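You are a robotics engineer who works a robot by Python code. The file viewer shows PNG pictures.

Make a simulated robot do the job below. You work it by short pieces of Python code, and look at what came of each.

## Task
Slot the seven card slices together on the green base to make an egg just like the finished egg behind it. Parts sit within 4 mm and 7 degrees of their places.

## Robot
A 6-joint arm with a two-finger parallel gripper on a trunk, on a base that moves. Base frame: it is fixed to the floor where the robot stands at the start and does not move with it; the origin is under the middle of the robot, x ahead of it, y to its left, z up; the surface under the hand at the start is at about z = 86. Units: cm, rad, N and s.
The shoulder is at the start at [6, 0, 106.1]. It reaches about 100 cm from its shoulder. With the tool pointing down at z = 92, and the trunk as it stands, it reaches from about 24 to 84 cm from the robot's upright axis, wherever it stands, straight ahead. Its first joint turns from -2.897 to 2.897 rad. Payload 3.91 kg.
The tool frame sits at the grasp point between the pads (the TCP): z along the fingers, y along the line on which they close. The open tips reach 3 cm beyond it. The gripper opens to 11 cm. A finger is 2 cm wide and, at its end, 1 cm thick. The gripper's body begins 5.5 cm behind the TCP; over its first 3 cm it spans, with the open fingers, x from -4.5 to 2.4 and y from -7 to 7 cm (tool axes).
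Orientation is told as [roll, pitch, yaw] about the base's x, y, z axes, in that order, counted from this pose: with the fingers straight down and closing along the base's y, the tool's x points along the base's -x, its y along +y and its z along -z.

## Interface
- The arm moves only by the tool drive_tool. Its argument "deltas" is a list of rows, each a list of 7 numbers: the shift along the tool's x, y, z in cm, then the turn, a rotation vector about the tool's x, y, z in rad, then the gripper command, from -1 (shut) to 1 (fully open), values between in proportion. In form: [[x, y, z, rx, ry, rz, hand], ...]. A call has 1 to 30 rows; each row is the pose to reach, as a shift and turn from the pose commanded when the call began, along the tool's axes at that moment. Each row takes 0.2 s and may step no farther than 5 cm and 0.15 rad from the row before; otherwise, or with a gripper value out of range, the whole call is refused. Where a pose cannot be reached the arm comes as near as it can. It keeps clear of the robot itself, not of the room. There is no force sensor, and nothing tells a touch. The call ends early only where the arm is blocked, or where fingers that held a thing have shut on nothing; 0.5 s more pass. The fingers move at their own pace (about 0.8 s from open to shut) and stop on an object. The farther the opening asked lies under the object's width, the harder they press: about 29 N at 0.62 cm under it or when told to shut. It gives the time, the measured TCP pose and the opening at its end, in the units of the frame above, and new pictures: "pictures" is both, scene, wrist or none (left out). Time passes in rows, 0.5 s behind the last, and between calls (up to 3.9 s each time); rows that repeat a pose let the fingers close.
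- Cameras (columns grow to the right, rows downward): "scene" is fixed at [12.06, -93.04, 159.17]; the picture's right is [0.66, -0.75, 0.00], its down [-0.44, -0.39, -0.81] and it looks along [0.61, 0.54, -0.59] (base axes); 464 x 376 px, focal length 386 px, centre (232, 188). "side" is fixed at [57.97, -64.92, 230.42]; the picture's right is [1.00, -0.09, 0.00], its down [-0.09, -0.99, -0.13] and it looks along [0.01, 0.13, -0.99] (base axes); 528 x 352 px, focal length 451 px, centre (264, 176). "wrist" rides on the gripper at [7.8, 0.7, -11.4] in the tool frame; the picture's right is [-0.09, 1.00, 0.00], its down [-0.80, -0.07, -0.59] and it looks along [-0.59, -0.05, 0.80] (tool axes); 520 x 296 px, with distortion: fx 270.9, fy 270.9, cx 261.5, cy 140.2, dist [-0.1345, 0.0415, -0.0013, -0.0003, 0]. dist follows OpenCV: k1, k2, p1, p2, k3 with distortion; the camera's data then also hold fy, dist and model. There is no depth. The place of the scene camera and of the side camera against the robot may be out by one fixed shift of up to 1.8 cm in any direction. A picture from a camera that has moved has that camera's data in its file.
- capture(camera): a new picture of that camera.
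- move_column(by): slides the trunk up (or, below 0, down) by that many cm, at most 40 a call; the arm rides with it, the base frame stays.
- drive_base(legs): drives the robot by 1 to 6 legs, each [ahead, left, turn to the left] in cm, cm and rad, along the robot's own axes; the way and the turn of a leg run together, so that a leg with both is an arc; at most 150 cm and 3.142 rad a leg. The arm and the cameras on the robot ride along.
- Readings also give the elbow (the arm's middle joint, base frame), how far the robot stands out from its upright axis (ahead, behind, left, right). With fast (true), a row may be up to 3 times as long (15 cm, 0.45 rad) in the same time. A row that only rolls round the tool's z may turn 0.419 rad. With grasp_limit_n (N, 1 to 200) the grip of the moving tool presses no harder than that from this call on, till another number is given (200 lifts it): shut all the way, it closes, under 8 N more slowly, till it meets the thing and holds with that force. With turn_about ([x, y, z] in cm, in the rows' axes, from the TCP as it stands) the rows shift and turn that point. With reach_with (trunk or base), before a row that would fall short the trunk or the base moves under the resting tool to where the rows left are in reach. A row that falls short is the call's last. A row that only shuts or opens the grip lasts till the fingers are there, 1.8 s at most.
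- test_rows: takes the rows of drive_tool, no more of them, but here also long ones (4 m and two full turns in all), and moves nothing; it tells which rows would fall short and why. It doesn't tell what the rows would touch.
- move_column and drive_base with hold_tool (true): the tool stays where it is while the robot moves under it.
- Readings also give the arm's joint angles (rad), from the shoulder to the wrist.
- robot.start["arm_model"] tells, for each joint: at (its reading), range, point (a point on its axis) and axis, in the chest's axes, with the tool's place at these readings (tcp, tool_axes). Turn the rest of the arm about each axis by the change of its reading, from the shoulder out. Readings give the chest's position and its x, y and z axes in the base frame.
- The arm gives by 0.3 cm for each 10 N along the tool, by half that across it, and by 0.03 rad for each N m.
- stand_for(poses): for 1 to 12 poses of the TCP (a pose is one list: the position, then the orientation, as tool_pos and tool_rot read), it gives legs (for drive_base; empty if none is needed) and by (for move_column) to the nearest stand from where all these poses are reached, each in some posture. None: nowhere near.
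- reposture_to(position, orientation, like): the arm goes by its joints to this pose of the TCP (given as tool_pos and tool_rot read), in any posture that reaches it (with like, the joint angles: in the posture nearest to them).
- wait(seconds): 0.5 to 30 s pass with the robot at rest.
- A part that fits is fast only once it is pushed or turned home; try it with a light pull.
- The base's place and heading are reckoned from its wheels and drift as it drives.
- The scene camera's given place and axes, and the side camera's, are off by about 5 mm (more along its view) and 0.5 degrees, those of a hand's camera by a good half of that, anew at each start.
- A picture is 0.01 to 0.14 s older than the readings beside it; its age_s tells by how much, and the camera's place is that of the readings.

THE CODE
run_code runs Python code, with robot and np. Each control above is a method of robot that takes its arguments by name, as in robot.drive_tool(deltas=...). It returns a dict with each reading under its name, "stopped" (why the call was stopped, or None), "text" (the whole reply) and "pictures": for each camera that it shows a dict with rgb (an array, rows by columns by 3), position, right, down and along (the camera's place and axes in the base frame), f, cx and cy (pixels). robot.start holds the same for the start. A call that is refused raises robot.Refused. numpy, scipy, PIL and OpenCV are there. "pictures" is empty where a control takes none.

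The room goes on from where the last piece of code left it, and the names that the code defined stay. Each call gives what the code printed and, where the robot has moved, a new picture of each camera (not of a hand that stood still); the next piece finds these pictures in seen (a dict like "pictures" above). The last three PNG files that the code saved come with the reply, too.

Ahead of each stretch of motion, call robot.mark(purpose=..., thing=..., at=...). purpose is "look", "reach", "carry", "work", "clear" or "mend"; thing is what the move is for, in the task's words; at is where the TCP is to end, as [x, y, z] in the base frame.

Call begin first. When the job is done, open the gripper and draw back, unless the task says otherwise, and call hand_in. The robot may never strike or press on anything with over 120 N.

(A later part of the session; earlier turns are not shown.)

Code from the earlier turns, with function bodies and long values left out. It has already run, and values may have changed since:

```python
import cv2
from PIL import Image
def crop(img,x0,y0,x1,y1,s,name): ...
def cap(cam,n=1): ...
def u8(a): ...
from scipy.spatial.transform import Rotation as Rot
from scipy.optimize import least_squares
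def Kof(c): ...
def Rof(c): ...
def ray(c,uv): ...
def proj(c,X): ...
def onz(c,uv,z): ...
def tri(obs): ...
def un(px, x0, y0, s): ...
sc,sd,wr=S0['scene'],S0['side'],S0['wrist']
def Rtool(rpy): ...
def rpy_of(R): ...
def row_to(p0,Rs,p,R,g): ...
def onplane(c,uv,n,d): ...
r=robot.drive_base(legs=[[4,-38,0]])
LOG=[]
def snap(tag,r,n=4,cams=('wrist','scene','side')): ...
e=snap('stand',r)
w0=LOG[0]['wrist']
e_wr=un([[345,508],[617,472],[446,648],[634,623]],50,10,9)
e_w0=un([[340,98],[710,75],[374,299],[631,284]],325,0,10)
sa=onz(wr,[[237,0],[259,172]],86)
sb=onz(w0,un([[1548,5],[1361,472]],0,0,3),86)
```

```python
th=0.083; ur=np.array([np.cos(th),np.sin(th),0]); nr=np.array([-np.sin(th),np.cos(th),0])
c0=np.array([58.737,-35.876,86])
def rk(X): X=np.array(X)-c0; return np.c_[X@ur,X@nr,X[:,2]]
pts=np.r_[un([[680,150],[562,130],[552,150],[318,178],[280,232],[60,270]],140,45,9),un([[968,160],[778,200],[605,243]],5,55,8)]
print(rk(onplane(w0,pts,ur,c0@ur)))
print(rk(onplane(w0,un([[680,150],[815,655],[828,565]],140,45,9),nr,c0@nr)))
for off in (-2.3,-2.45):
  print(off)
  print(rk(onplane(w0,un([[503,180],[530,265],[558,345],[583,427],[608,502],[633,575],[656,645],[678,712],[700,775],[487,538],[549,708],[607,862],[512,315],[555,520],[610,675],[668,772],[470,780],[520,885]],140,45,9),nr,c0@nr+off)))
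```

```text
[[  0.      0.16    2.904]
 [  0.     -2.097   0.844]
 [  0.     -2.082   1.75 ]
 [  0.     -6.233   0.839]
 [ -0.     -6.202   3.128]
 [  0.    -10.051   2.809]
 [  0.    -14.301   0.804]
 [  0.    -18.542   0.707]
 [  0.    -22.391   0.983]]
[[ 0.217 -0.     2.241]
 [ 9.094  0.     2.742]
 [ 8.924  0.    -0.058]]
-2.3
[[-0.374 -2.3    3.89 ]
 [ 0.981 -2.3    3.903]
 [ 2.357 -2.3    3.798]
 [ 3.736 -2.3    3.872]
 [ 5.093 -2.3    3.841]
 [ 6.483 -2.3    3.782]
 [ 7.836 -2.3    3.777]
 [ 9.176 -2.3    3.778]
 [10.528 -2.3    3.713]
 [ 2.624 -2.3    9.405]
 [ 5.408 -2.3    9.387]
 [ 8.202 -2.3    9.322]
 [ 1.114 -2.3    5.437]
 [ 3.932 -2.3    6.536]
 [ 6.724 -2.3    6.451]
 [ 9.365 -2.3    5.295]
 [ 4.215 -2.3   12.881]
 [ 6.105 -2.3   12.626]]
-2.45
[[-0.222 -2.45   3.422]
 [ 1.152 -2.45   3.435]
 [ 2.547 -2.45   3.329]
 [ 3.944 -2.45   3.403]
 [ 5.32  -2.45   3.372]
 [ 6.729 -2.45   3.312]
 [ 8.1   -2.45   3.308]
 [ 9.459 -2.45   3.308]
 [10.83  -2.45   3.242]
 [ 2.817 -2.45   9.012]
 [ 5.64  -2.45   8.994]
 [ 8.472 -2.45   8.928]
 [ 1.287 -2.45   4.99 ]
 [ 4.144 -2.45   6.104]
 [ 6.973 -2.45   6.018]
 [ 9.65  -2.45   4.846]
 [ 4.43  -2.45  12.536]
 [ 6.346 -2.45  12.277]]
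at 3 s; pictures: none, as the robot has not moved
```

```python
from scipy.spatial.transform import Slerp
CMD={'p':np.array([54.18,-28.94,112.72]),'R':Rtool([0,0,-0.0055]),'g':1.0}
def gcmd(op): return float(np.clip(op/5.5-1,-1,1))
def send(poses,**kw):
    rows=[row_to(CMD['p'],CMD['R'],p,R,g) for p,R,g in poses]
    rows=[[float(x) for x in r_] for r_ in rows]
    r=robot.drive_tool(deltas=rows,**kw)
    if r['stopped']: print('STOPPED',r['text'])
    CMD['p'],CMD['R'],CMD['g']=np.array(poses[-1][0],float),poses[-1][1],poses[-1][2]
    return r
def ease(n):
    t=np.arange(1,n+1)/n
    return t*t*(3-2*t)
def line(p,rpy,g=None,n=None,v=3.2,w=0.11):
    p=np.array(p,float);R=Rtool(rpy); g=CMD['g'] if g is None else g
    rv=Rot.from_matrix(CMD['R'].T@R).as_rotvec()
    if n is None: n=int(max(2,np.ceil(1.5*np.linalg.norm(p-CMD['p'])/v),np.ceil(1.5*np.linalg.norm(rv)/w)))
    return [(CMD['p']+(p-CMD['p'])*s,CMD['R']@Rot.from_rotvec(rv*s).as_matrix(),CMD['g']+(g-CMD['g'])*min(1,s*1.3)) for s in ease(n)]
def snap(tag,r,n=4,cams=('wrist','scene','side')):
    e={'tag':tag,'r':{k:v for k,v in r.items() if k!='pictures'},'cmd':{k:np.copy(v) for k,v in CMD.items()}}
    for c in cams:
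        e[c],_=cap(c,n if c=='wrist' else 1)
    LOG.append(e)
    w=e['wrist']
    print(len(LOG)-1,tag,'t',r['t'],'cmd',CMD['p'],rpy_of(CMD['R']),'tool',r['tool_pos'],r['tool_rot'],'gap',r['finger_gap'],'cam in cmd',CMD['R'].T@(w['position']-CMD['p']),'q',r['joint angles'],'chest',r['chest position'],r['trunk travel left (down, up)'])
    return e
LOG[0]['cmd']={k:np.copy(v) for k,v in CMD.items()}
tgt=c0+4.6*ur-2.1*nr; tgt[2]=106
robot.mark(purpose="reach",thing="first pink slice",at=[float(tgt[0]),float(tgt[1]),100.3])
r=send(line(tgt,[0,0,th],gcmd(2.6)))
e=snap('hover pink1',r)
crop(u8(e['wrist']['avg']),0,0,400,190,4,'a.png')
```

```text
1 hover pink1 t 4.8 cmd [ 63.495 -37.587 106.   ] [0.    0.    0.083] tool [63.45, -37.73, 106.0] [-0.001, 0.001, 0.082] gap 2.56 cam in cmd [  7.681   0.727 -11.42 ] q [-0.138, 0.618, 0.0, 1.318, -0.002, 1.206, 0.051] chest [4.42, -38.13, 106.12] [-47.6, 6.4]
at 5 s; pictures: scene, wrist, side, a.png
```

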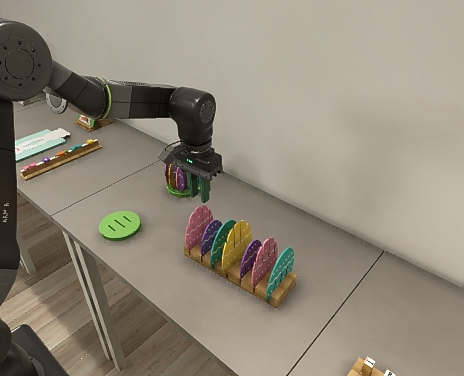

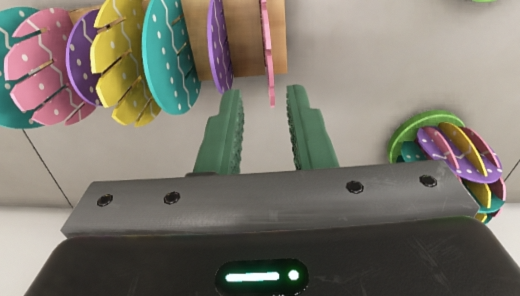

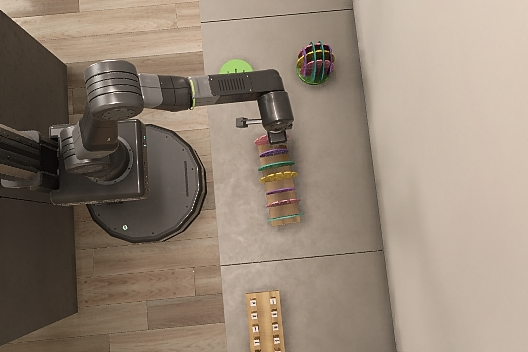

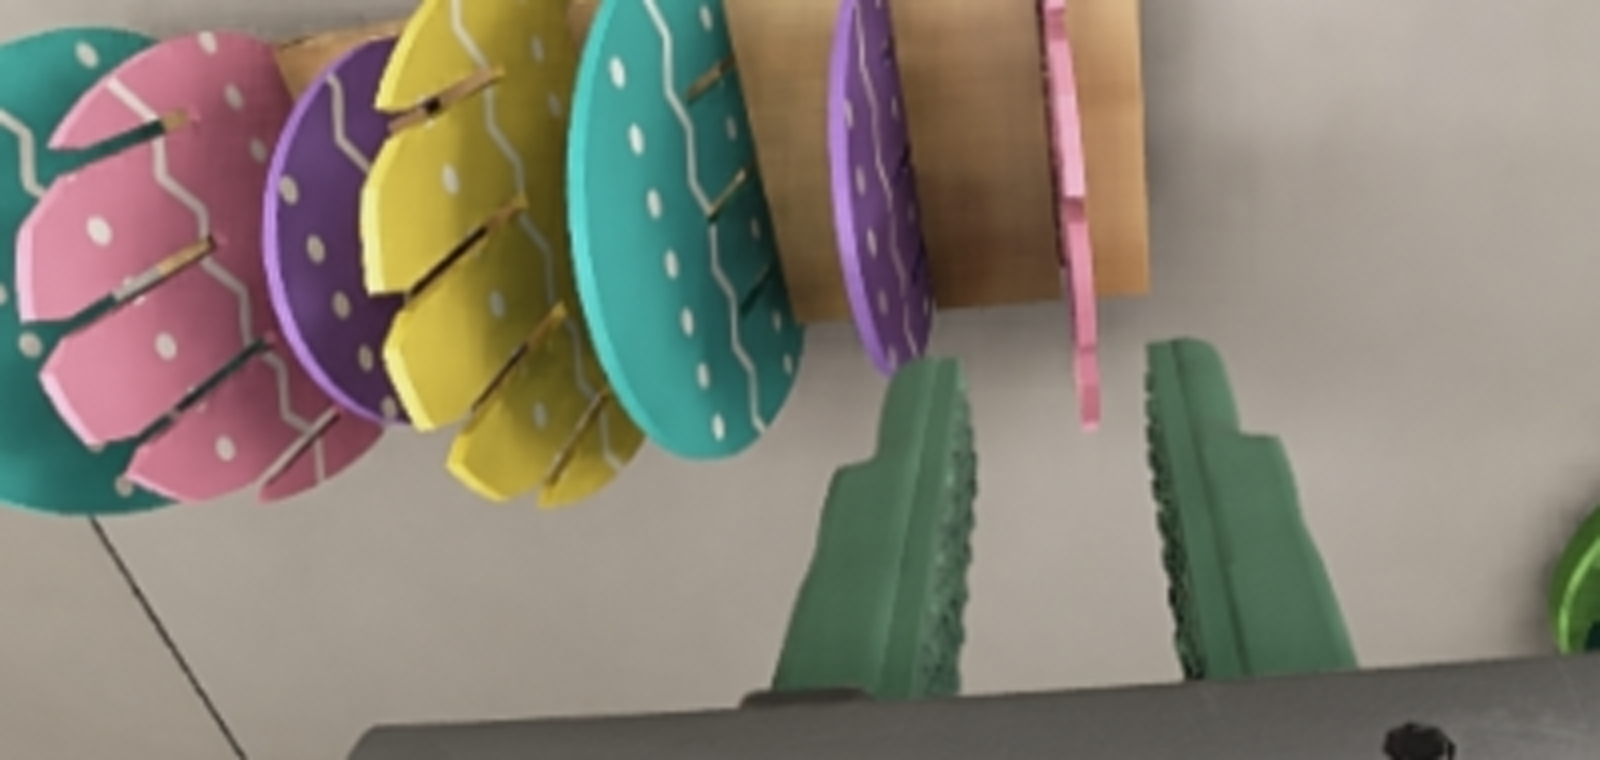

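```python
from scipy import ndimage as ndi
def gray(img): return img@np.array([0.299,0.587,0.114])
def dot(img,uv,rad=5):
    g=gray(img); x,y=int(round(uv[0])),int(round(uv[1]))
    y0,y1,x0,x1=max(0,y-rad-2),y+rad+3,max(0,x-rad),x+rad+1
    th_=g-ndi.grey_opening(g,size=(9,9))
    p=th_[y0:y1,x0:x1]
    yy,xx=np.mgrid[y0:y0+p.shape[0],x0:x0+p.shape[1]]
    near=(np.hypot(xx-uv[0],yy-uv[1])<1.6)
    m=p[near].max(); lab,_=ndi.label(p>0.4*m)
    k=lab[near][np.argmax(p[near])]
    w=np.where(lab==k,p-0.4*m,0)
    return np.array([(w*xx).sum()/w.sum(),(w*yy).sum()/w.sum()])
OBS={}  # name -> {view: uv}
def addobs(view,d,x0,y0,s,refine=True):
    for k,px in d.items():
        uv=un(px,x0,y0,s)
        if refine:
            uv2=dot(LOG[view]['wrist']['avg'],uv)
            if np.linalg.norm(uv2-uv)>1.2: print('far',k,uv,uv2)
            uv=uv2
        OBS.setdefault(k,{})[view]=uv
addobs(0,{'T2l0':[322,316],'T2u2':[241,668],'T2u1':[193,607],'T2u0':[145,546],'P2l0':[473,303],'P2l1':[512,367],'P2l2':[551,427],'P2u0':[367,607],'P2u1':[458,731],'P2u2':[543,848],'V2u0':[592,533],'V2u1':[632,598],'Yl0':[860,216],'Yl1':[895,285],'Yu0':[782,528],'Yu1':[862,663],'T1l0':[1084,147],'T1l1':[1114,215],'T1l3':[1173,349],'T1u0':[970,382],'T1u1':[1006,454],'T1u2':[1043,522]},5,55,8)
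addobs(1,{'T2l0':[87,54],'P2l0':[208,42],'P2l1':[234,97],'P2l2':[259,150],'P2u0':[99,230],'P2u1':[166,346],'P2u2':[226,448],'V2u0':[289,188],'V2u1':[316,248],'V2u2':[342,305],'V2u3':[366,358],'Yl1':[538,47],'Yu0':[451,179],'Yu1':[497,303],'Yu2':[541,414],'T1l1':[706,17],'T1l3':[731,128],'T1u0':[617,72],'T1u1':[636,139],'T1u2':[654,203],'T1u3':[671,264],'T1u4':[687,321],'T1u5':[703,376],'T1u6':[718,427]},0,0,4)
addobs(0,{'rackA':[815,655]},140,45,9,False); addobs(1,{'rackA':[1149,293]},0,0,4,False)
def camfrom(p,R,mount):
    c=dict(wr); 
    c['position']=p+R@(CT0+mount[:3]); M=RC0@Rot.from_rotvec(mount[3:6]).as_matrix().T@R.T
    c['right'],c['down'],c['along']=M
    return c
CT0=np.array([7.7,0.71,-11.4])
Ms=[Rof(wr)@Rtool([0,0,0])]+[Rof(e['wrist'])@e['cmd']['R'] for e in LOG]
print(np.round(np.array(Ms),4).tolist())
U,_,Vt=np.linalg.svd(np.mean(Ms,0)); RC0=U@Vt
mount=np.zeros(6)
for k,o in OBS.items():
    if len(o)>1:
        X,d=tri([(camfrom(LOG[v]['cmd']['p'],LOG[v]['cmd']['R'],mount),uv) for v,uv in o.items()])
        print(k,rk([X])[0],round(d[0],3))
crop(u8(LOG[1]['wrist']['avg']),200,0,340,125,8,'a.png')
crop(u8(LOG[1]['wrist']['avg']),0,0,130,135,8,'b.png')
crop(u8(LOG[1]['wrist']['avg']),380,100,515,230,8,'c.png')
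```

```text
far V2u0 [ 78.562 121.188] [ 76.501 121.811]
far Yl0 [112.062  81.562] [109.535  80.293]
far V2u0 [71.875 46.625] [69.226 46.963]
[[[-0.088, 0.9961, 0.0013], [-0.8011, -0.07, -0.5943], [-0.592, -0.0533, 0.8042]], [[-0.0875, 0.9962, 0.0032], [-0.8012, -0.0684, -0.5944], [-0.5919, -0.0545, 0.8041]], [[-0.0905, 0.9959, 0.0018], [-0.8001, -0.0716, -0.5954], [-0.5929, -0.0552, 0.8034]]]
T2l0 [ -0.977 -25.744   4.467] 0.083
P2l0 [ -0.98  -21.428   5.731] 0.087
P2l1 [  0.297 -21.478   5.657] 0.078
P2l2 [  1.569 -21.43    5.709] 0.082
P2u0 [  1.611 -21.313  11.408] 0.086
P2u1 [  4.189 -21.288  11.434] 0.089
P2u2 [  6.68  -21.137  11.576] 0.088
V2u0 [  1.457 -17.513  10.71 ] 0.099
V2u1 [  2.802 -17.448  10.479] 0.082
Yl1 [  0.279 -13.481   5.733] 0.08
Yu0 [  1.515 -13.19   11.639] 0.072
Yu1 [  4.026 -13.083  11.8  ] 0.062
T1l1 [ 0.227 -9.693  4.784] 0.062
T1l3 [ 2.835 -9.737  4.658] 0.073
T1u0 [ 0.26  -9.84  10.465] 0.066
T1u1 [ 1.5   -9.786 10.567] 0.052
T1u2 [ 2.769 -9.816 10.522] 0.065
rackA [8.496 0.266 3.717] 0.019
at 5 s; pictures: a.png, b.png, c.png
```

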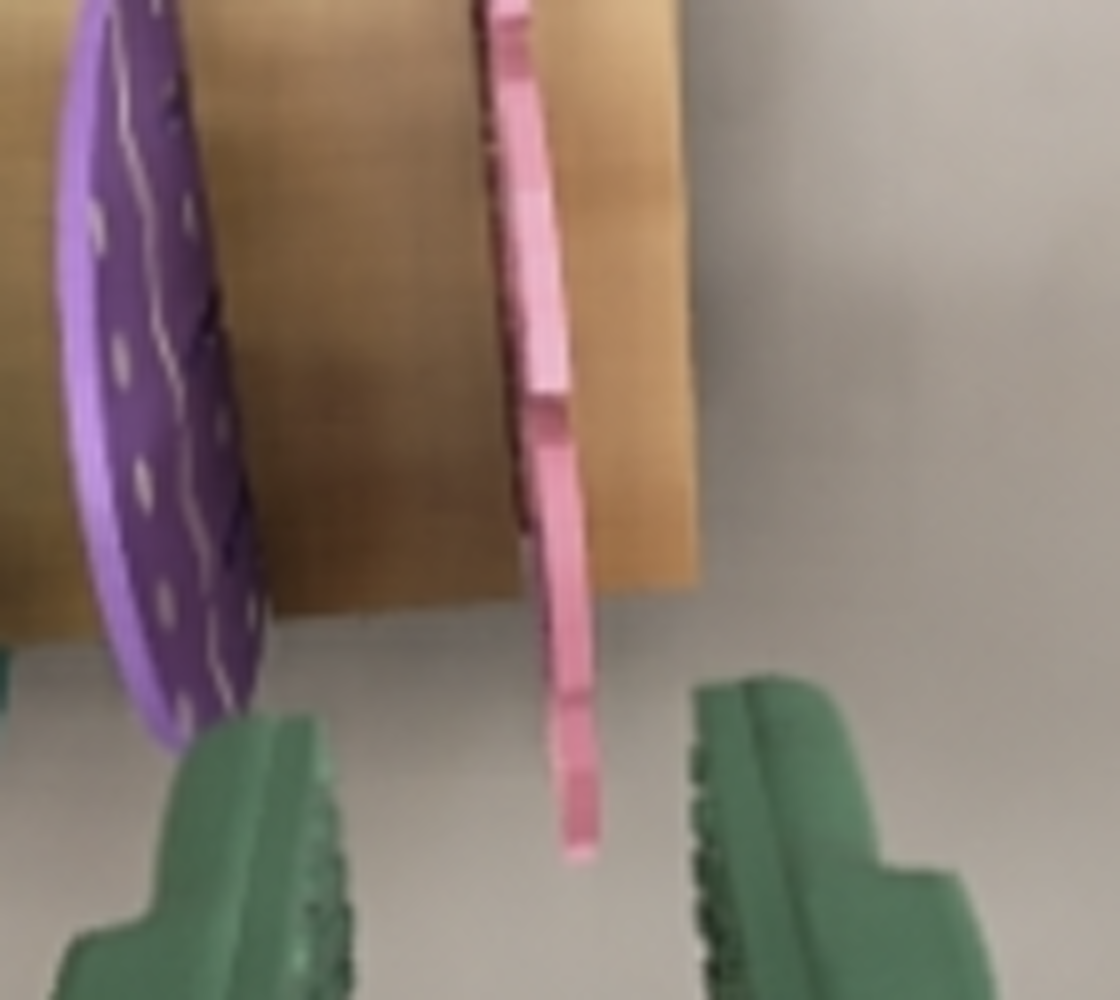

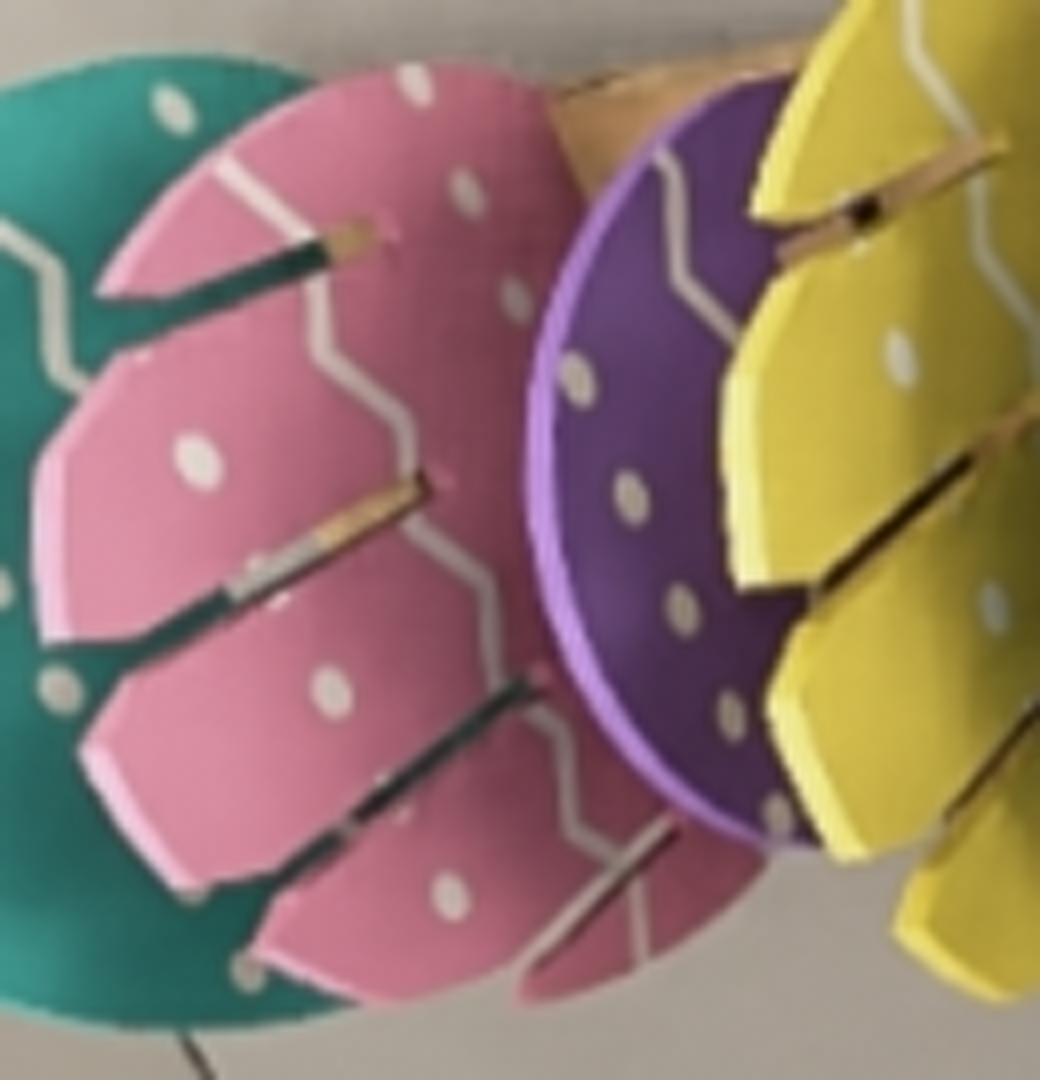

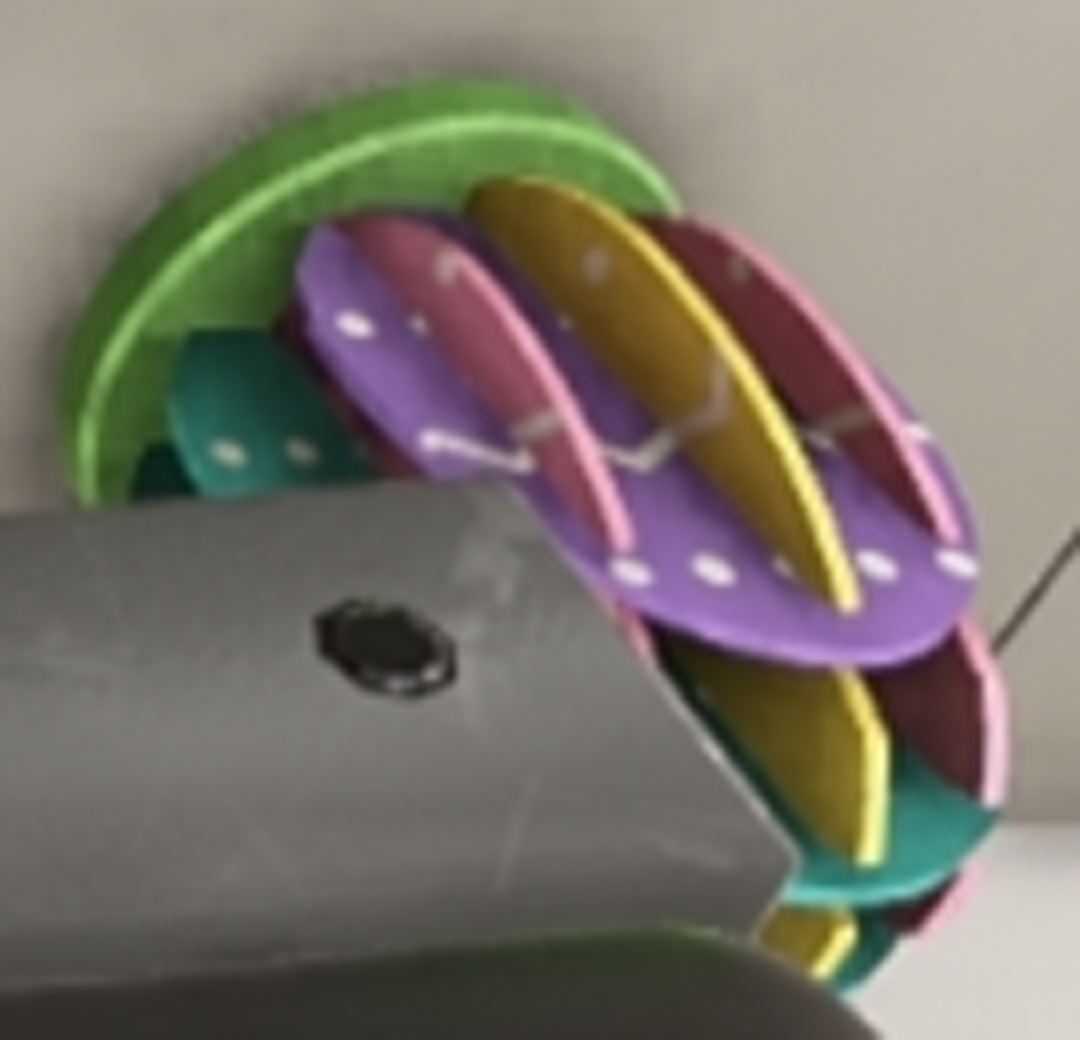

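```python
for k in ('V2u0','Yl0'): OBS.pop(k,None)
FING=[((1,-5.5,0),un([725,207],80,70,8)),((-1,-5.5,0),un([790,415],80,70,8)),((1,5.5,0),un([155,168],340,60,8)),((-1,5.5,0),un([127,395],340,60,8)),
      ((1,-1.3,0),un([321,714],200,0,8)),((1,1.3,0),un([693,689],200,0,8))]
FLINE=[((1,-5.5),un([335,875],80,70,8)),((-1,-5.5),un([597,865],80,70,8)),((1,5.5),un([600,808],340,60,8)),((-1,5.5),un([358,827],340,60,8))]
def fing_res(mount,fp):
    c=camfrom(np.zeros(3),np.eye(3),mount); res=[]
    hw,zt,dg=fp
    for (sx,y,_),uv in FING:
        res+=list((proj(c,[sx*hw,y+np.sign(y)*dg,zt])[0]-uv)/0.4)
    for (sx,y),uv in FLINE:
        zz=np.linspace(-5,0,200); q=proj(c,np.c_[zz*0+sx*hw,zz*0+y+np.sign(y)*dg,zz])
        i=np.clip(np.argmin(np.linalg.norm(q-uv,axis=1)),1,198); t=q[i+1]-q[i-1]; t/=np.linalg.norm(t)
        res.append((t[0]*(uv-q[i])[1]-t[1]*(uv-q[i])[0])/0.5)
    res+=[(hw-1)/0.08,(zt-3)/0.05,dg/0.06]
    return res
def BA(views,verbose=True):
    names=[k for k,o in OBS.items() if len([v for v in o if v in views])>1]
    X0=np.array([tri([(camfrom(LOG[v]['cmd']['p'],LOG[v]['cmd']['R'],mount),uv) for v,uv in OBS[k].items() if v in views])[0] for k in names])
    nv=len(views)
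    def unpack(x): return x[:6],x[6:9],x[9:9+6*nv].reshape(nv,6),x[9+6*nv:].reshape(-1,3)
    def cams(m,dv): return {v:camfrom(LOG[v]['cmd']['p']+dv[i,:3],Rot.from_rotvec(dv[i,3:]).as_matrix()@LOG[v]['cmd']['R'],m) for i,v in enumerate(views)}
    def f(x):
        m,fp,dv,X=unpack(x); C=cams(m,dv)
        res=list(m[:3]/0.2)+list(m[3:]/0.004)+fing_res(m,fp)+list((dv[:,:3]/0.04).ravel())+list((dv[:,3:]/0.0015).ravel())
        for k,P_ in zip(names,X):
            for v,uv in OBS[k].items():
                if v in views: res+=list((proj(C[v],P_)[0]-uv)/(0.4 if k.startswith('rack') else 0.2))
        return np.array(res)
    s=least_squares(f,np.r_[mount,1,3,0,np.zeros(6*nv),X0.ravel()],x_scale='jac',loss='soft_l1',f_scale=2)
    m,fp,dv,X=unpack(s.x); sd_=np.sqrt(np.diag(np.linalg.inv(s.jac.T@s.jac)))
    if verbose:
        print('cost',s.cost,'mount',m[:3],m[3:]*1000,'sd',sd_[:3],sd_[3:6]*1000,'fp',fp);print(np.array(fing_res(m,fp))); print(np.c_[dv[:,:3],dv[:,3:]*1000])
        for k,P_,q in zip(names,X,sd_[9+6*nv:].reshape(-1,3)): print(k,rk([P_])[0],q)
    return m,cams(m,dv),dict(zip(names,X))
m1,C,PT=BA([0,1])
c=C[1]
print('slot left edge',rk(onz(c,un([[476,5],[522,530]],200,0,8),89.3)))
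print('rack right edge',rk(onz(c,un([[679,5],[699,580]],200,0,8),89.3)))
for z in (100,100.5,101): print('top',z,rk(onz(c,un([[526,394],[568,392],[531,447],[572,445],[552,692],[592,690]],200,0,8),z)))
for a,b in [([478,780],[572,445]),([528,885],[592,690])]:
    X,d=tri([(C[0],un(a,140,45,9)),(C[1],un(b,200,0,8))]);print(rk([X]),d)
```

```text
cost 7.932162185101315 mount [-0.019 -0.227  0.072] [-2.595  2.154 -2.923] sd [0.043 0.041 0.082] [2.106 2.628 2.137] fp [0.952 2.996 0.043]
[-0.124 -0.699  0.009  1.504 -0.208 -0.35  -0.237  0.234  0.66   0.353  0.457 -0.92  -0.56   1.35   1.087 -0.882 -0.605 -0.087  0.718]
[[ 0.013  0.024 -0.014  0.767 -0.016  0.937]
 [-0.013 -0.024  0.014 -0.363  0.07  -0.439]]
T2l0 [ -0.946 -25.809   4.354] [0.123 0.274 0.313]
P2l0 [ -0.94  -21.584   5.53 ] [0.109 0.214 0.277]
P2l1 [  0.341 -21.645   5.44 ] [0.119 0.224 0.29 ]
P2l2 [  1.626 -21.622   5.454] [0.13  0.233 0.303]
P2u0 [  1.646 -21.417  11.267] [0.126 0.238 0.255]
P2u1 [  4.251 -21.448  11.226] [0.168 0.279 0.299]
P2u2 [  6.815 -21.414  11.245] [0.231 0.33  0.353]
V2u1 [  2.897 -17.711  10.157] [0.127 0.191 0.257]
Yl1 [  0.339 -13.719   5.376] [0.096 0.125 0.237]
Yu0 [  1.605 -13.462  11.292] [0.098 0.128 0.211]
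Yu1 [  4.19  -13.425  11.34 ] [0.122 0.137 0.228]
T1l1 [ 0.274 -9.911  4.41 ] [0.09  0.093 0.22 ]
T1l3 [ 2.93  -9.973  4.206] [0.104 0.096 0.232]
T1u0 [  0.325 -10.081  10.123] [0.081 0.091 0.189]
T1u1 [  1.583 -10.044  10.188] [0.088 0.092 0.195]
T1u2 [  2.888 -10.089  10.097] [0.097 0.093 0.2  ]
rackA [8.628 0.154 3.238] [0.152 0.07  0.285]
slot left edge [[ 0.927 -2.213  3.3  ]
 [ 7.586 -2.198  3.3  ]]
rack right edge [[1.124 0.203 3.3  ]
 [8.499 0.155 3.3  ]]
top 100 [[ 2.363 -1.858 14.   ]
 [ 2.375 -1.52  14.   ]
 [ 2.806 -1.852 14.   ]
 [ 2.818 -1.517 14.   ]
 [ 5.005 -1.84  14.   ]
 [ 5.015 -1.492 14.   ]]
top 100.5 [[ 2.206 -1.851 14.5  ]
 [ 2.218 -1.523 14.5  ]
 [ 2.636 -1.846 14.5  ]
 [ 2.647 -1.521 14.5  ]
 [ 4.771 -1.834 14.5  ]
 [ 4.781 -1.496 14.5  ]]
top 101 [[ 2.049 -1.845 15.   ]
 [ 2.06  -1.526 15.   ]
 [ 2.466 -1.839 15.   ]
 [ 2.477 -1.524 15.   ]
 [ 4.538 -1.828 15.   ]
 [ 4.547 -1.5   15.   ]]
[[ 2.692 -1.429 14.84 ]] [0.17859285436904118, 0.17859285436903397]
[[ 4.892 -1.503 14.213]] [0.023315905857835054, 0.023315905857852717]
at 5 s; pictures: none, as the robot has not moved
```

```python
def rectify(c,img,O,U_,V_,ur_,vr_,ppc=50,grid=True):
    us=np.arange(ur_[0],ur_[1],1/ppc); vs=np.arange(vr_[1],vr_[0],-1/ppc)
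    uu,vv=np.meshgrid(us,vs)
    X=np.array(O)+uu[...,None]*np.array(U_)+vv[...,None]*np.array(V_)
    q=proj(c,X.reshape(-1,3)).reshape(uu.shape+(2,)).astype(np.float32)
    out=u8(cv2.remap(img.astype(np.float32),q[...,0],q[...,1],cv2.INTER_CUBIC))
    if grid:
        ov=out.copy()
        for u in range(int(np.ceil(ur_[0])),int(np.floor(ur_[1]))+1):
            x=int(round((u-ur_[0])*ppc)); cv2.line(ov,(x,0),(x,out.shape[0]),(0,0,0),1); cv2.putText(out,str(u),(x+2,12),0,0.4,(255,255,255),1);cv2.putText(ov,str(u),(x+2,12),0,0.4,(255,255,255),1)
        for v in range(int(np.ceil(vr_[0])),int(np.floor(vr_[1]))+1):
            y=int(round((vr_[1]-v)*ppc)); cv2.line(ov,(0,y),(out.shape[1],y),(0,0,0),1); cv2.putText(out,str(v),(2,y-2),0,0.4,(255,255,255),1);cv2.putText(ov,str(v),(2,y-2),0,0.4,(255,255,255),1)
        out=cv2.addWeighted(out,0.75,ov,0.25,0)
    return out
Z=np.array([0,0,1.])
im1=LOG[1]['wrist']['avg'];im0=LOG[0]['wrist']['avg']
A=rectify(C[1],im1,c0+4.24*ur-21.8*nr,ur,Z+0.033*nr,(-7,7),(1,16))
B=rectify(C[1],im1,c0+4.2*ur-13.95*nr,ur,Z+0.044*nr,(-7,7),(1,16))
Image.fromarray(np.hstack([A,B])).save('a.png')
A=rectify(C[1],im1,c0+4.22*ur-9.85*nr,ur,Z-0.022*nr,(-7,7),(1,16))
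B=rectify(C[1],im1,c0+4.2*ur-17.9*nr,ur,Z+0.02*nr,(-7,7),(1,16))
Image.fromarray(np.hstack([A,B])).save('b.png')
```

```text
at 5 s; pictures: a.png, b.png
```

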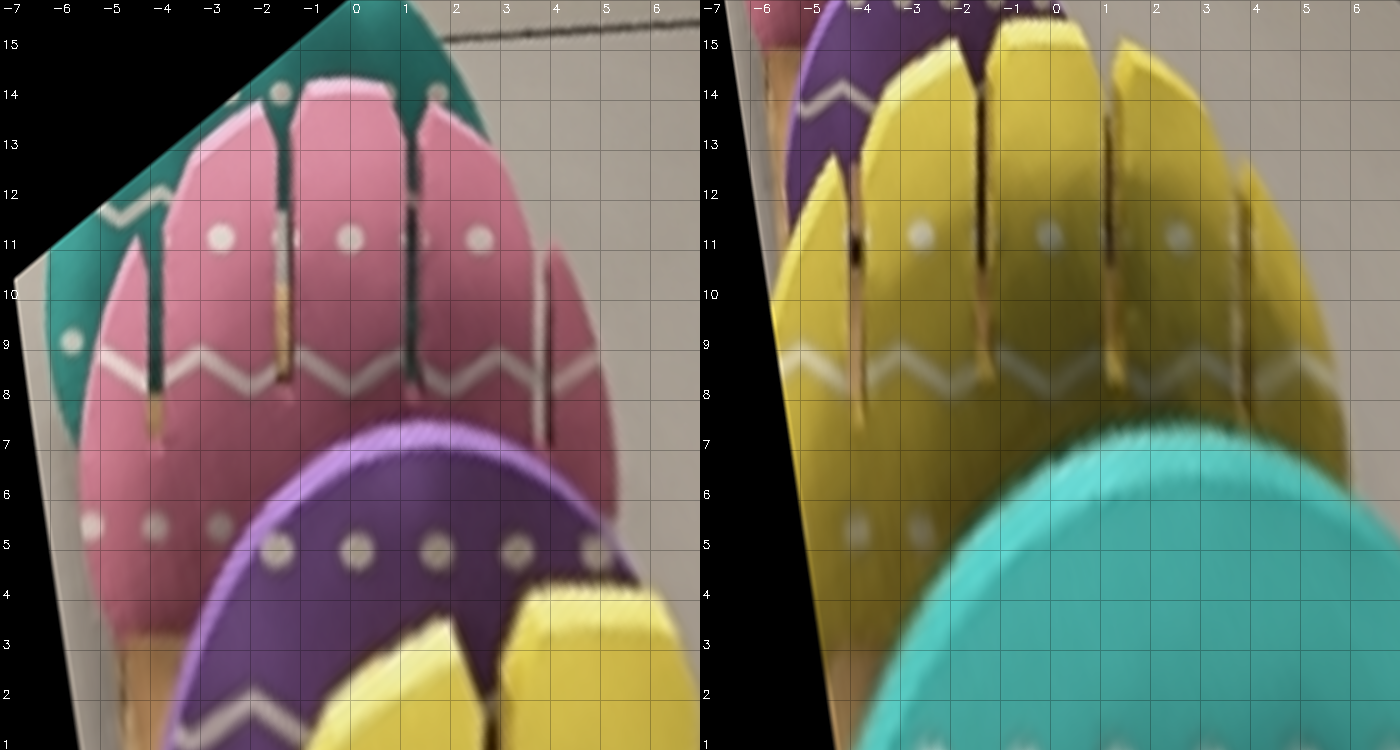

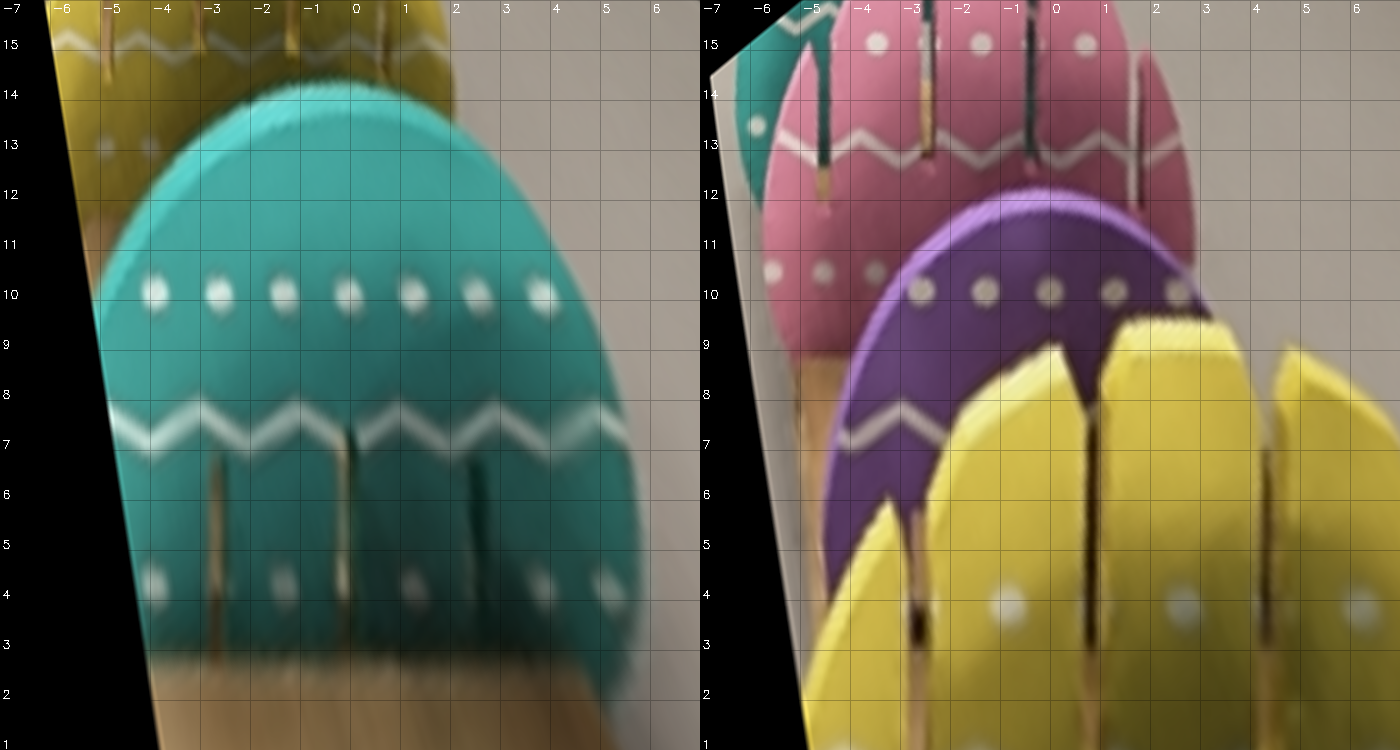

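```python
tgt=c0+4.22*ur-2.0*nr; tgt[2]=100.5
robot.mark(purpose="reach",thing="first pink slice",at=[float(x) for x in tgt])
r=send(line(tgt,[0,0,0.082],gcmd(2.0),n=4))
e=snap('at pink1',r)
crop(u8(e['wrist']['avg']),0,0,400,190,4,'a.png')
crop(u8(e['wrist']['avg']),200,0,340,125,8,'b.png')
```

```text
2 at pink1 t 6.0 cmd [ 63.108 -37.519 100.5  ] [0.    0.    0.082] tool [63.04, -37.65, 100.61] [-0.001, 0.003, 0.082] gap 2.03 cam in cmd [  7.65    0.538 -11.43 ] q [-0.14, 0.679, 0.0, 1.389, -0.002, 1.073, 0.052] chest [4.43, -38.13, 106.12] [-47.6, 6.4]
at 6 s; pictures: scene, wrist, side, a.png, b.png
```

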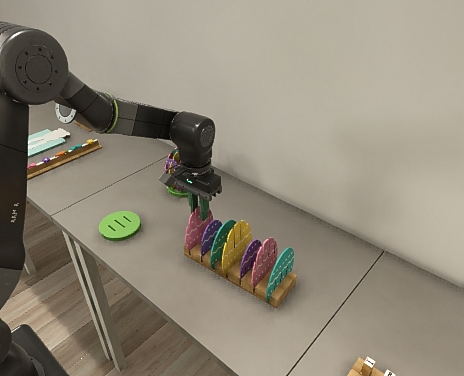

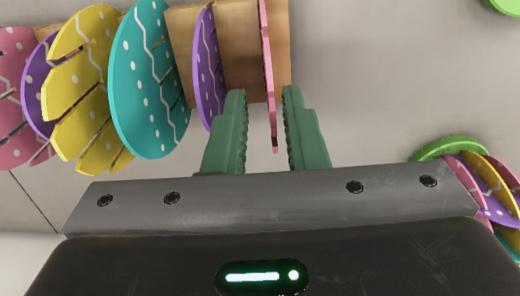

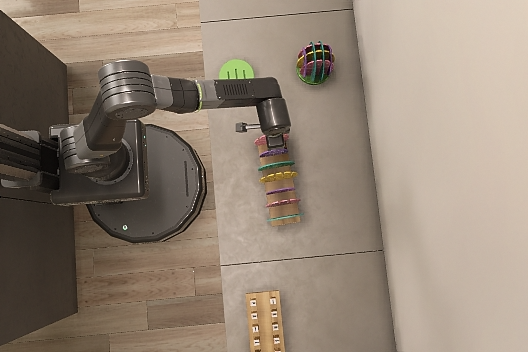

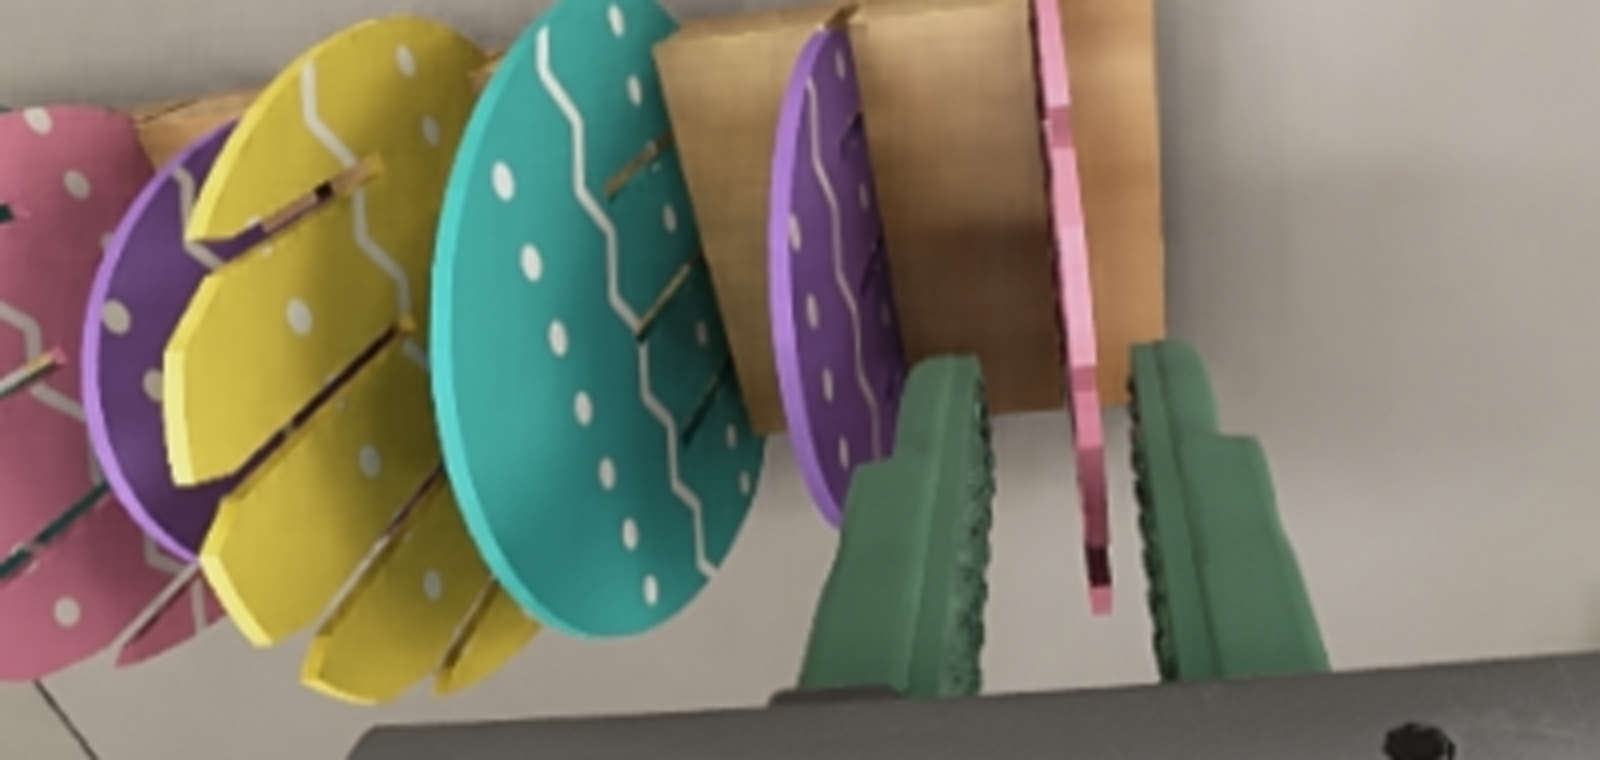

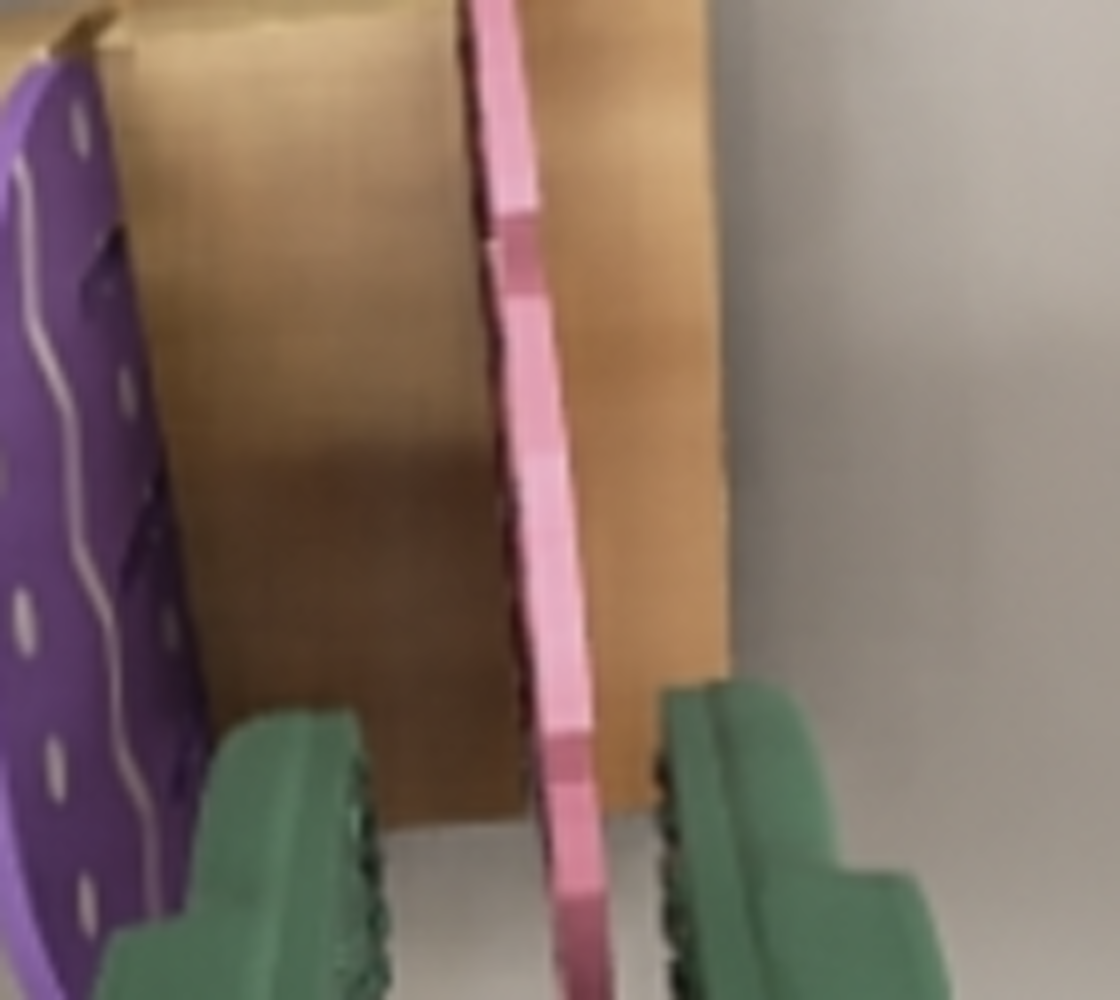

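```python
addobs(2,{'P2l1':[77,184],'P2u2':[67,612],'V2u1':[-99,-99],'Yl1':[431,129],'Yu0':[299,316],'Yu1':[370,461],'Yu2':[432,585],'T1l0':[616,19],'T1l1':[635,90],'T1l3':[670,217],'T1l5':[702,332],'T1u0':[503,180],'T1u1':[532,262],'T1u2':[558,338],'T1u3':[583,408],'T1u4':[607,473],'T1u5':[630,533],'T1u6':[651,589],'V1u1':[812,311],'V1u2':[828,384],'V1u3':[844,451]}.__class__({k:v for k,v in {'P2l1':[77,184],'P2u2':[67,612],'Yl1':[431,129],'Yu0':[299,316],'Yu1':[370,461],'Yu2':[432,585],'T1l0':[616,19],'T1l1':[635,90],'T1l3':[670,217],'T1l5':[702,332],'T1u0':[503,180],'T1u1':[532,262],'T1u2':[558,338],'T1u3':[583,408],'T1u4':[607,473],'T1u5':[630,533],'T1u6':[651,589],'V1u1':[812,311],'V1u2':[828,384],'V1u3':[844,451]}.items()}),0,0,4)
addobs(1,{'T1l5':[756,229],'V1u1':[860,180],'V1u2':[871,241],'V1u3':[883,302]},0,0,4)
FING+=[((1,-1.0,0),un([357,711],200,0,8)),((1,1.0,0),un([663,690],200,0,8))]
m1,C,PT=BA([0,1,2])
c=C[2]
print('slot left edge',rk(onz(c,un([[460,5],[527,760]],200,0,8),89.1)))
print('rack right edge',rk(onz(c,un([[709,5],[731,680]],200,0,8),89.1)))
for a,b in [([526,394],[541,734]),([568,392],[590,730]),([491,22],[494,214]),([529,19],[539,210]),([552,692],[557,897]),([592,690],[606,893])]:
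    X,d=tri([(C[1],un(a,200,0,8)),(C[2],un(b,200,0,8))]);print(rk([X]),d)
```

```text
cost 17.456944733845155 mount [ 0.037 -0.257 -0.018] [-3.989  1.904 -4.407] sd [0.04  0.04  0.078] [2.024 2.403 2.096] fp [0.958 3.001 0.081]
[-0.158 -0.868 -0.119  1.365 -0.167 -0.166 -0.309  0.334 -0.405  0.4    1.86  -0.974  1.118  0.298 -1.705 -0.334 -0.872  1.261  0.793 -1.002 -0.528
  0.026  1.347]
[[ 0.01   0.04  -0.021  1.183 -0.382  0.532]
 [ 0.009 -0.    -0.001  0.334 -0.764 -0.663]
 [-0.02  -0.04   0.022 -0.588  1.216  0.713]]
T2l0 [ -0.92  -25.838   4.296] [0.099 0.213 0.244]
P2l0 [ -0.92  -21.601   5.486] [0.087 0.166 0.217]
P2l1 [  0.364 -21.645   5.422] [0.089 0.158 0.202]
P2l2 [  1.654 -21.64    5.406] [0.104 0.184 0.24 ]
P2u0 [  1.666 -21.442  11.242] [0.1   0.186 0.202]
P2u1 [  4.283 -21.48   11.192] [0.134 0.222 0.238]
P2u2 [  6.874 -21.479  11.179] [0.121 0.156 0.169]
V2u1 [  2.92  -17.727  10.129] [0.101 0.151 0.206]
Yl1 [  0.341 -13.7     5.387] [0.075 0.099 0.188]
Yu0 [  1.629 -13.501  11.217] [0.073 0.093 0.152]
Yu1 [  4.209 -13.445  11.306] [0.09  0.096 0.158]
T1l0 [-0.987 -9.915  4.327] [0.069 0.081 0.192]
T1l1 [ 0.293 -9.888  4.384] [0.071 0.073 0.18 ]
T1l3 [ 2.949 -9.945  4.193] [0.084 0.076 0.194]
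T1u0 [  0.327 -10.074  10.107] [0.063 0.07  0.151]
T1u1 [  1.596 -10.034  10.175] [0.07  0.072 0.156]
T1u2 [  2.902 -10.065  10.114] [0.077 0.073 0.16 ]
Yu2 [  6.823 -13.488  11.207] [0.108 0.097 0.163]
T1u3 [  4.23  -10.092  10.036] [0.094 0.081 0.184]
T1u4 [  5.514 -10.072  10.074] [0.102 0.08  0.182]
T1u5 [  6.811 -10.07   10.07 ] [0.111 0.078 0.18 ]
T1u6 [  8.154 -10.089  10.008] [0.122 0.078 0.181]
rackA [8.64  0.213 3.261] [0.14  0.059 0.268]
T1l5 [ 5.459 -9.865  4.401] [0.132 0.102 0.299]
V1u1 [ 2.943 -5.858  9.932] [0.09  0.056 0.216]
V1u2 [ 4.112 -5.777 10.253] [0.096 0.052 0.202]
V1u3 [ 5.521 -5.821 10.019] [0.106 0.052 0.197]
slot left edge [[-0.282 -2.172  3.1  ]
 [ 7.961 -2.157  3.1  ]]
rack right edge [[-0.089  0.244  3.1  ]
 [ 7.138  0.247  3.1  ]]
[[ 2.463 -1.811 13.693]] [0.02315962367953146, 0.023159623679545566]
[[ 2.497 -1.485 13.621]] [0.0029583374205741746, 0.0029583374205614174]
[[ 0.053 -1.894 10.442]] [0.02006488322426412, 0.02006488322427811]
[[ 0.057 -1.567 10.424]] [0.00520730430821317, 0.005207304308227528]
[[11.285 -1.954  0.622]] [0.0192653396422063, 0.019265339642194124]
[[11.415 -1.312  0.387]] [0.0025448572088090826, 0.0025448572087855234]
at 6 s; pictures: none, as the robot has not moved
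```

```python
mount=m1.copy()
print(rk(onplane(C[0],un([[697,88],[680,150],[815,655],[828,565]],140,45,9),nr,c0@nr+0.245)))
for z in (87.3,87.5,87.7): print(z,onz(C[0],e_w0,z)[:,:2].ravel())
r=send([(CMD['p'],CMD['R'],-1.0)])
e=snap('closed pink1',r)
crop(u8(e['wrist']['avg']),200,0,340,180,6,'b.png')
```

```text
[[-0.348  0.245  0.764]
 [-0.153  0.245  3.013]
 [ 8.587  0.245  3.375]
 [ 8.46   0.245  0.554]]
87.3 [ 53.759 -16.394  53.7   -11.473  56.378 -15.695  56.359 -12.146]
87.5 [ 53.719 -16.459  53.66  -11.565  56.324 -15.764  56.305 -12.235]
87.7 [ 53.68  -16.525  53.621 -11.657  56.27  -15.833  56.251 -12.323]
3 closed pink1 t 6.8 cmd [ 63.108 -37.519 100.5  ] [0.    0.    0.082] tool [63.01, -37.67, 100.66] [0.0, 0.004, 0.082] gap 0.22 cam in cmd [  7.538   0.559 -11.54 ] q [-0.138, 0.679, 0.0, 1.389, -0.002, 1.075, 0.052] chest [4.42, -38.13, 106.12] [-47.6, 6.4]
at 7 s; pictures: scene, wrist, side, b.png
```

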